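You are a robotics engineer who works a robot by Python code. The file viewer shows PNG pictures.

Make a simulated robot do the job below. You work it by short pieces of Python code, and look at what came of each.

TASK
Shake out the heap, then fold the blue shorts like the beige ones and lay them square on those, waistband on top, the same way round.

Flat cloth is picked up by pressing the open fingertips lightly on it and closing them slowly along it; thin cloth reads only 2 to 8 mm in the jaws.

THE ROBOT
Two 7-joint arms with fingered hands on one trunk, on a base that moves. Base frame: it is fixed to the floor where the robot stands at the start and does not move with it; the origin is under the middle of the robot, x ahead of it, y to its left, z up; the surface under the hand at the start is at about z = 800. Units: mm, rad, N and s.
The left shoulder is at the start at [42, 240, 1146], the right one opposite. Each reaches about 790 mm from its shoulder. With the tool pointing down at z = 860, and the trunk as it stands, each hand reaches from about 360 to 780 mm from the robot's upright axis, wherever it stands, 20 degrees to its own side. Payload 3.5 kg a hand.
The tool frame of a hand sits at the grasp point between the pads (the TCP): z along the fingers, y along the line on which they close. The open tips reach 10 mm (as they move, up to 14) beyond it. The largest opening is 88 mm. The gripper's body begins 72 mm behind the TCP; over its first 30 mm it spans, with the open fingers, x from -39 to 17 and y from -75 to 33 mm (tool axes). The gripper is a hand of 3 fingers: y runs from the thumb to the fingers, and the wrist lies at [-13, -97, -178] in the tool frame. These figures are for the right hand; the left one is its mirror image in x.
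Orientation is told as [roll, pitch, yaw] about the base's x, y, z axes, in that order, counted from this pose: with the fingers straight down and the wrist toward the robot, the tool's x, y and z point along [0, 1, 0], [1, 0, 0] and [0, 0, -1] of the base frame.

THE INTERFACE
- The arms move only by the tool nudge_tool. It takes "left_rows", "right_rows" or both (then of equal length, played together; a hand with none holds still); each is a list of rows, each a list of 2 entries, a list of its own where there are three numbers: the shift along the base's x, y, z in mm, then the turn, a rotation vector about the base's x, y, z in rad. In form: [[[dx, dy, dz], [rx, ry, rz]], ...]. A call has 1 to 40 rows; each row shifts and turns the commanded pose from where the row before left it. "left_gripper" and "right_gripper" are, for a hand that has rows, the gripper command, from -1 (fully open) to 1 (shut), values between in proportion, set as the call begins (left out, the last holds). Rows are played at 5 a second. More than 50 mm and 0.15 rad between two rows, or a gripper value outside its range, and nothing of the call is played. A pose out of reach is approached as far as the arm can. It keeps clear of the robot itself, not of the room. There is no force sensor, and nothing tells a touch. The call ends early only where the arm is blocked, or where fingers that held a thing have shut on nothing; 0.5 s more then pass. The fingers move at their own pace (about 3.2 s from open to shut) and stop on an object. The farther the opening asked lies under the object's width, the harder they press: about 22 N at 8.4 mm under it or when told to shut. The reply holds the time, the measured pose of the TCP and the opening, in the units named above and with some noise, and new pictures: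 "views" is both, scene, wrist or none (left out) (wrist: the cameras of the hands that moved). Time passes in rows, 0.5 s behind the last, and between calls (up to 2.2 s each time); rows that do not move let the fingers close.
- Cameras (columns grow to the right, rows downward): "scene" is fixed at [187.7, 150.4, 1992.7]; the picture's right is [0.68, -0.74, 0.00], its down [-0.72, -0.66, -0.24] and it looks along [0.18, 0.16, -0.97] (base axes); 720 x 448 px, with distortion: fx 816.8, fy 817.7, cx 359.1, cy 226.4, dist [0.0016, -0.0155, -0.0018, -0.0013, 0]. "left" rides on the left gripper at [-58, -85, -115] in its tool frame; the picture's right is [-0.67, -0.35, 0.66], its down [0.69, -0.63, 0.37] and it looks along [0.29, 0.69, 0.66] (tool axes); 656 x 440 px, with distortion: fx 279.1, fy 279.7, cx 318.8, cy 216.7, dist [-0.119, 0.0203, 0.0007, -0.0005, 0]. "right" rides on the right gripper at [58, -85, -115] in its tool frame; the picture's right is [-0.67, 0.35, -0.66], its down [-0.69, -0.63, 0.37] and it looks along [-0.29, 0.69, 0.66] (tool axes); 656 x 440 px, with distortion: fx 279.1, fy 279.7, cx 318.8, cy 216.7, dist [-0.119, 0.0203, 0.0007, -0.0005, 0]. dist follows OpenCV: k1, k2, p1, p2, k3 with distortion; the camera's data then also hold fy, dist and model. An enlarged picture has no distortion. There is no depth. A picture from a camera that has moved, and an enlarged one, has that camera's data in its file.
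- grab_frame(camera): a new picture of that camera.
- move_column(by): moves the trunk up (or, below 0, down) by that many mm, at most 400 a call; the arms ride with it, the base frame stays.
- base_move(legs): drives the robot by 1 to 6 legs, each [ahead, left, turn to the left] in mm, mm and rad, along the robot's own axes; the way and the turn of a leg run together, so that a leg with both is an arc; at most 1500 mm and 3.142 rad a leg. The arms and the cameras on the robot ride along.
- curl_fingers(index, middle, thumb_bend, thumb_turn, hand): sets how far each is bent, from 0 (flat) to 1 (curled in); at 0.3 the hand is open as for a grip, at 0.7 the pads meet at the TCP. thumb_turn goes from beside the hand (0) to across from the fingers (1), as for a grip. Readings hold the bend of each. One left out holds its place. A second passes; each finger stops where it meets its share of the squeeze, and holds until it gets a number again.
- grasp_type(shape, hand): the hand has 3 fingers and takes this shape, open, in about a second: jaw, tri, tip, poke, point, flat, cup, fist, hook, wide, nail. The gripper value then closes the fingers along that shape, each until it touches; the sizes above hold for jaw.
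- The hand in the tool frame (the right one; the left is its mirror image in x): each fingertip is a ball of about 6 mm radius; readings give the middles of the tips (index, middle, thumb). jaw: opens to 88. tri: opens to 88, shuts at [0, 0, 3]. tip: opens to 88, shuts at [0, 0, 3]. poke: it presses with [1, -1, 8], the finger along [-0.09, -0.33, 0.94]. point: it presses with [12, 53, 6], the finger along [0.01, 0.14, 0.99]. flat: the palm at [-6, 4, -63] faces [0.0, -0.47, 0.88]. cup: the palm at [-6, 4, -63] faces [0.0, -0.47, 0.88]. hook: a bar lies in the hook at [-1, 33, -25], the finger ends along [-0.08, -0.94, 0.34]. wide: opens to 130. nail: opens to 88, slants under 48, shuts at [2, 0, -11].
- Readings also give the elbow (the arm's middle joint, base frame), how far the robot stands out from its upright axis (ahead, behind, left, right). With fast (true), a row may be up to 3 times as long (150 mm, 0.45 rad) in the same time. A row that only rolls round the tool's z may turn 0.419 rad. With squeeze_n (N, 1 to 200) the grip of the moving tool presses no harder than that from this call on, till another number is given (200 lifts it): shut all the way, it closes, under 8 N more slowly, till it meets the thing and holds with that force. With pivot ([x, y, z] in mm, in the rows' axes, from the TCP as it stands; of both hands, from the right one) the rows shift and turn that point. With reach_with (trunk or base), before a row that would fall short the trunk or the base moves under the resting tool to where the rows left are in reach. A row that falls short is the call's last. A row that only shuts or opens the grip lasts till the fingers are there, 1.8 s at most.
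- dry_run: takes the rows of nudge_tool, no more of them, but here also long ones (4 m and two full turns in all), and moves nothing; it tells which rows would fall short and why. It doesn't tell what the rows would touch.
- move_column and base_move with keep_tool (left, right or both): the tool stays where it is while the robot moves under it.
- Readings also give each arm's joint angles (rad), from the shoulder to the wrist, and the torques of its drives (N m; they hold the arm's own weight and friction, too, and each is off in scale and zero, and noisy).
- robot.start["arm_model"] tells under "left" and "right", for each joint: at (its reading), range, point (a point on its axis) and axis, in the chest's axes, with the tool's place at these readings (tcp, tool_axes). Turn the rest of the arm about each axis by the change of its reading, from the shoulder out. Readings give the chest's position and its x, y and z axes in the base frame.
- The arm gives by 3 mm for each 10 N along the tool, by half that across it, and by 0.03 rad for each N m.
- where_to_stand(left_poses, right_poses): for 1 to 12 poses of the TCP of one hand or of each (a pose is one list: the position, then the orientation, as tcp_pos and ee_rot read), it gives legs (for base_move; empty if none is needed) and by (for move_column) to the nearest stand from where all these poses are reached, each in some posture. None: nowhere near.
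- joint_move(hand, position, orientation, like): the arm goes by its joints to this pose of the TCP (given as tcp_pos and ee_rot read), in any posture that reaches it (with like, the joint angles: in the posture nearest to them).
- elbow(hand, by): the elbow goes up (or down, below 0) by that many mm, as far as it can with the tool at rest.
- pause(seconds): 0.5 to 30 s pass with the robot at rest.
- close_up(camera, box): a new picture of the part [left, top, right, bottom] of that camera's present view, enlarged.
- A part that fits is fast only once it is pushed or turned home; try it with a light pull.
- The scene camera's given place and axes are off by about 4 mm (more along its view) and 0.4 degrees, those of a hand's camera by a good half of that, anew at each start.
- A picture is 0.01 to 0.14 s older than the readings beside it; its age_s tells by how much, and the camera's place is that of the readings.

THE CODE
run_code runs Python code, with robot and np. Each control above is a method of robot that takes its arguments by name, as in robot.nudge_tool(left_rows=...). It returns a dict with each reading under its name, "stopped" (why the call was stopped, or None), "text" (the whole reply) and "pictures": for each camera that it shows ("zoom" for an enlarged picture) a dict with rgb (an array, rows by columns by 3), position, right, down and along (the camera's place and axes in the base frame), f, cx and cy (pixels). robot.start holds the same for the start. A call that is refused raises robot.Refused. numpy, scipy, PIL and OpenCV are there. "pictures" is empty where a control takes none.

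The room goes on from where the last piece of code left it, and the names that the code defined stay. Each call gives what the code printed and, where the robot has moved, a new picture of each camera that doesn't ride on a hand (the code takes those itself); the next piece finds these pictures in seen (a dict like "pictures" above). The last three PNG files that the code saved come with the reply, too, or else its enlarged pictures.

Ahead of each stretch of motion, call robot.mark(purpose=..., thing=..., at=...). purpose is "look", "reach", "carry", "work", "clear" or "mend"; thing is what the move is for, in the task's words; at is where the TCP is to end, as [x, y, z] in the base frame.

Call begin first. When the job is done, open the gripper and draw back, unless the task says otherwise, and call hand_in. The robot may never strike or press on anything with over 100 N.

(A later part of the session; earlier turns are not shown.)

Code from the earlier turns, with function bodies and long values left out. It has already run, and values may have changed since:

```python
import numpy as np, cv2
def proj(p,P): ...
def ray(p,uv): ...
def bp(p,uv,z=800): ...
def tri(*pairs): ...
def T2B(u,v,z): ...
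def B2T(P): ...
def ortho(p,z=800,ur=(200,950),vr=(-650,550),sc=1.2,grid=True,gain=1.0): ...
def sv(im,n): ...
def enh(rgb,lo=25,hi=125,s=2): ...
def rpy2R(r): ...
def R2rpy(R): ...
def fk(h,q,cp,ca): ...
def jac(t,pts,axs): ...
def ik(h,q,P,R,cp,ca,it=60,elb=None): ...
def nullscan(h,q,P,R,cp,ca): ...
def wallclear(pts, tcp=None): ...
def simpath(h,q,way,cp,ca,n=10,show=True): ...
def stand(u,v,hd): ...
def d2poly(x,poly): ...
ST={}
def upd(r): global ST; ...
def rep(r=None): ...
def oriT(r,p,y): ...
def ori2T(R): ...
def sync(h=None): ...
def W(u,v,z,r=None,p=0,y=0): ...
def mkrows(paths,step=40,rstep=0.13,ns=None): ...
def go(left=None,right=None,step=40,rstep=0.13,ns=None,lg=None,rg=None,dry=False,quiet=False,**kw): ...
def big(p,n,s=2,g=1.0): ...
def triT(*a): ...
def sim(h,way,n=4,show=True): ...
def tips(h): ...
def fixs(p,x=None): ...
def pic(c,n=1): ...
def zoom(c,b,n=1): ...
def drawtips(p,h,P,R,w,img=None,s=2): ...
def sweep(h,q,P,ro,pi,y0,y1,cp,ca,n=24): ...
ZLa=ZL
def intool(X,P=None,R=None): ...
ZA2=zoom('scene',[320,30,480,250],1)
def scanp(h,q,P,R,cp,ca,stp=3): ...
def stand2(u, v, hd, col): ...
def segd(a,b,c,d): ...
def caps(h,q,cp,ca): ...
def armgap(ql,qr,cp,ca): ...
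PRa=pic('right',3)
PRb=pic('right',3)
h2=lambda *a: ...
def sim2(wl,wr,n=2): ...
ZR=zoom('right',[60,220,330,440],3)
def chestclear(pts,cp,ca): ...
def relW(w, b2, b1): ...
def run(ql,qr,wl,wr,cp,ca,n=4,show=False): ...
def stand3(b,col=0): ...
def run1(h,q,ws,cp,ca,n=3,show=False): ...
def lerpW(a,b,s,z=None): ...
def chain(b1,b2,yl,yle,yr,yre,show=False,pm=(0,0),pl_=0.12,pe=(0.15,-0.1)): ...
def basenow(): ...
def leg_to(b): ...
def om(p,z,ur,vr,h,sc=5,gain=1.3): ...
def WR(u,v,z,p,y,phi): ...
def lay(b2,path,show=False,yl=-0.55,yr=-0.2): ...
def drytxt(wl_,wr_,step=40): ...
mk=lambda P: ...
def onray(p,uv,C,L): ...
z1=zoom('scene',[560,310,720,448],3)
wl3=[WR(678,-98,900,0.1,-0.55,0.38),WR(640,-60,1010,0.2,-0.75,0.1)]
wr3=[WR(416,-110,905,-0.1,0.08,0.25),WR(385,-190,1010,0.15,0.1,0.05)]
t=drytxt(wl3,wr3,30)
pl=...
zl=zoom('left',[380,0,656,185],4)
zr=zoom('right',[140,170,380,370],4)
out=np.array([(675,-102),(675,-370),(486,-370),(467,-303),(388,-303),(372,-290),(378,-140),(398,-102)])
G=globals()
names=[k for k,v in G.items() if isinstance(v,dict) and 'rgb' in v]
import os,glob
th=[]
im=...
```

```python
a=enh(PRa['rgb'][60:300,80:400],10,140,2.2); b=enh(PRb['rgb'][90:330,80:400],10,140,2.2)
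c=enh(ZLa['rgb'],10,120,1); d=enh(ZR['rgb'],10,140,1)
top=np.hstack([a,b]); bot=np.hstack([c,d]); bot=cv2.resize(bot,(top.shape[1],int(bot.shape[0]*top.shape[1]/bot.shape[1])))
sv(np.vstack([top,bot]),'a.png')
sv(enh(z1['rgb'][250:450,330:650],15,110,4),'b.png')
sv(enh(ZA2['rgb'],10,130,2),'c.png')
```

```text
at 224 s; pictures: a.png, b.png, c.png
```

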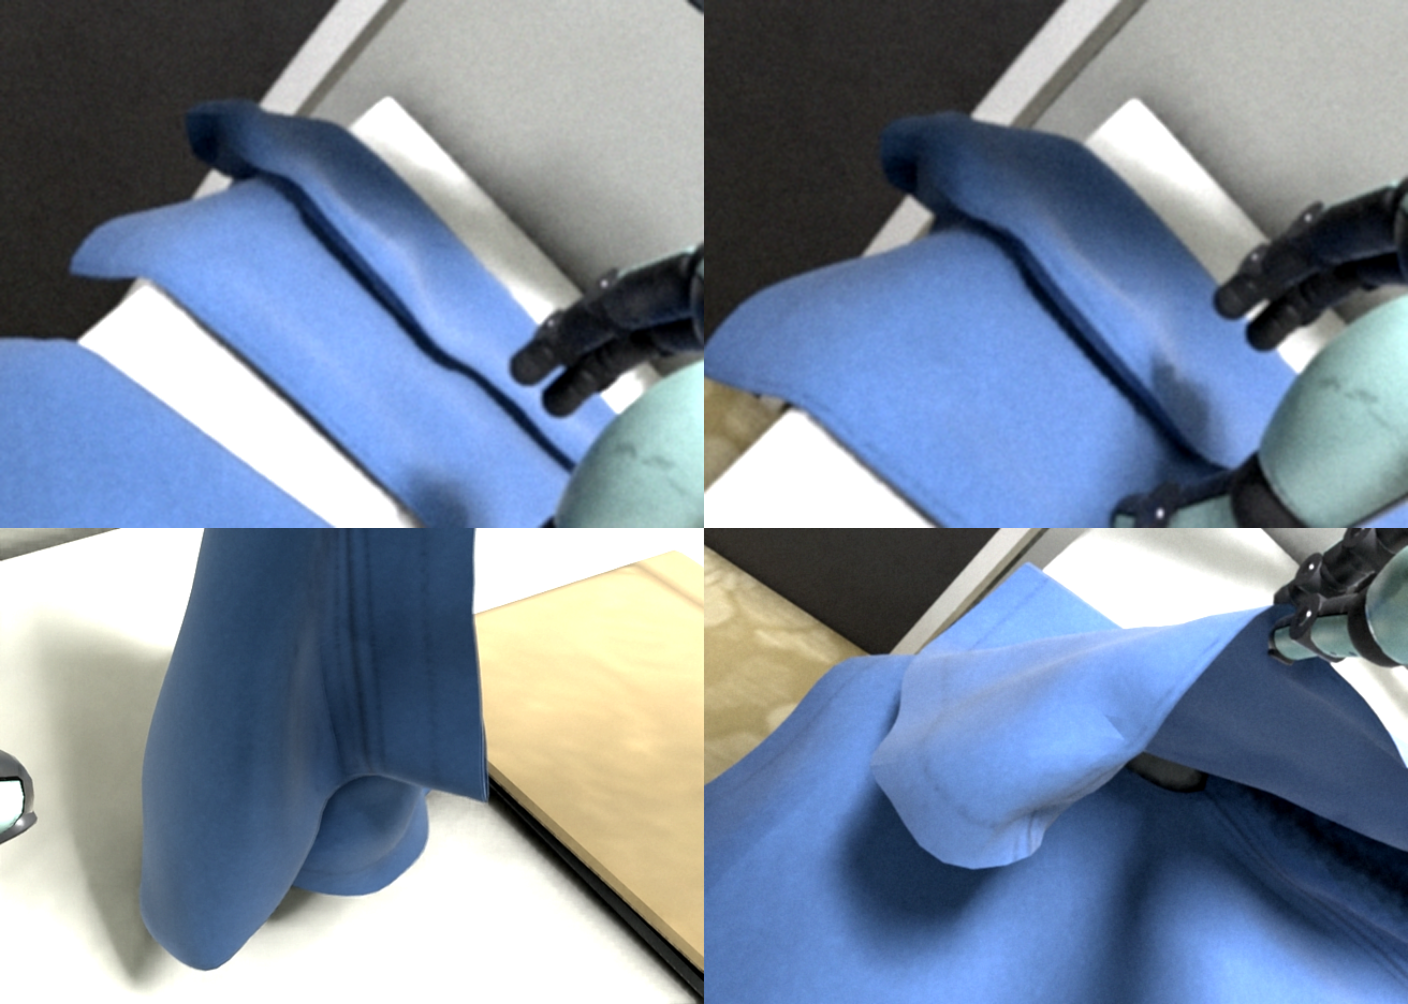

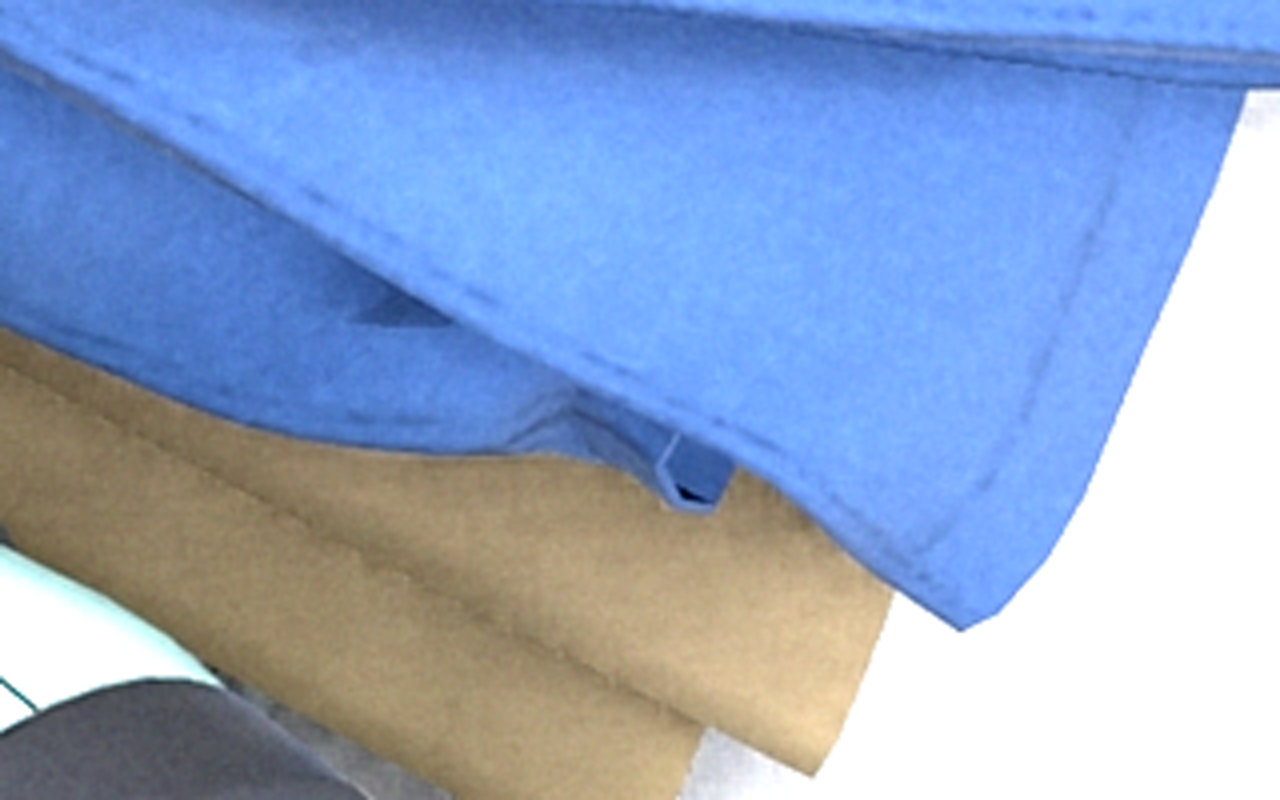

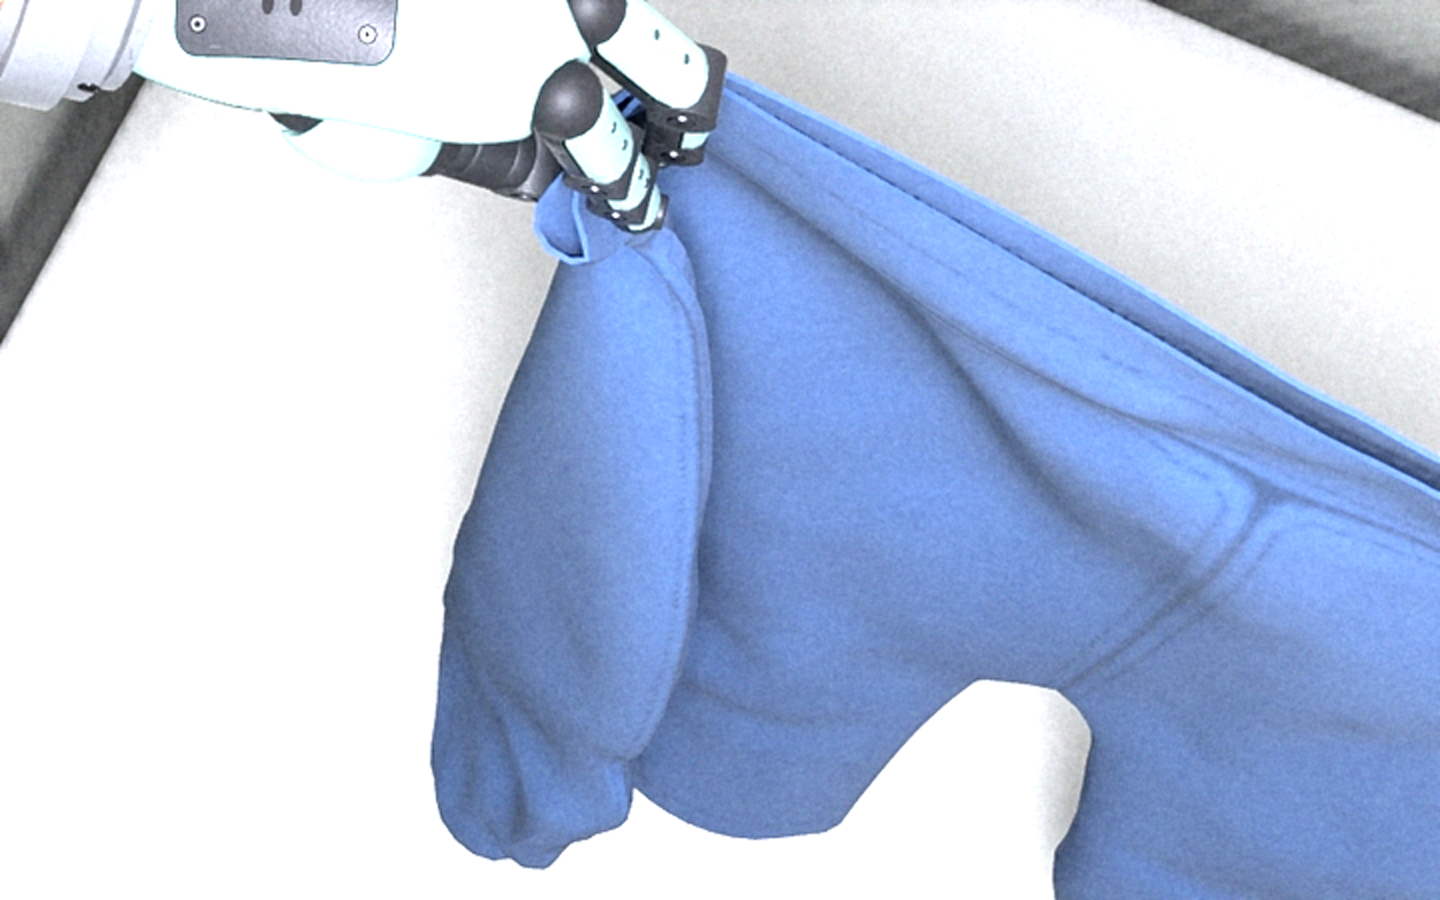

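Request:
hand_in()

```text
Handed in.
```

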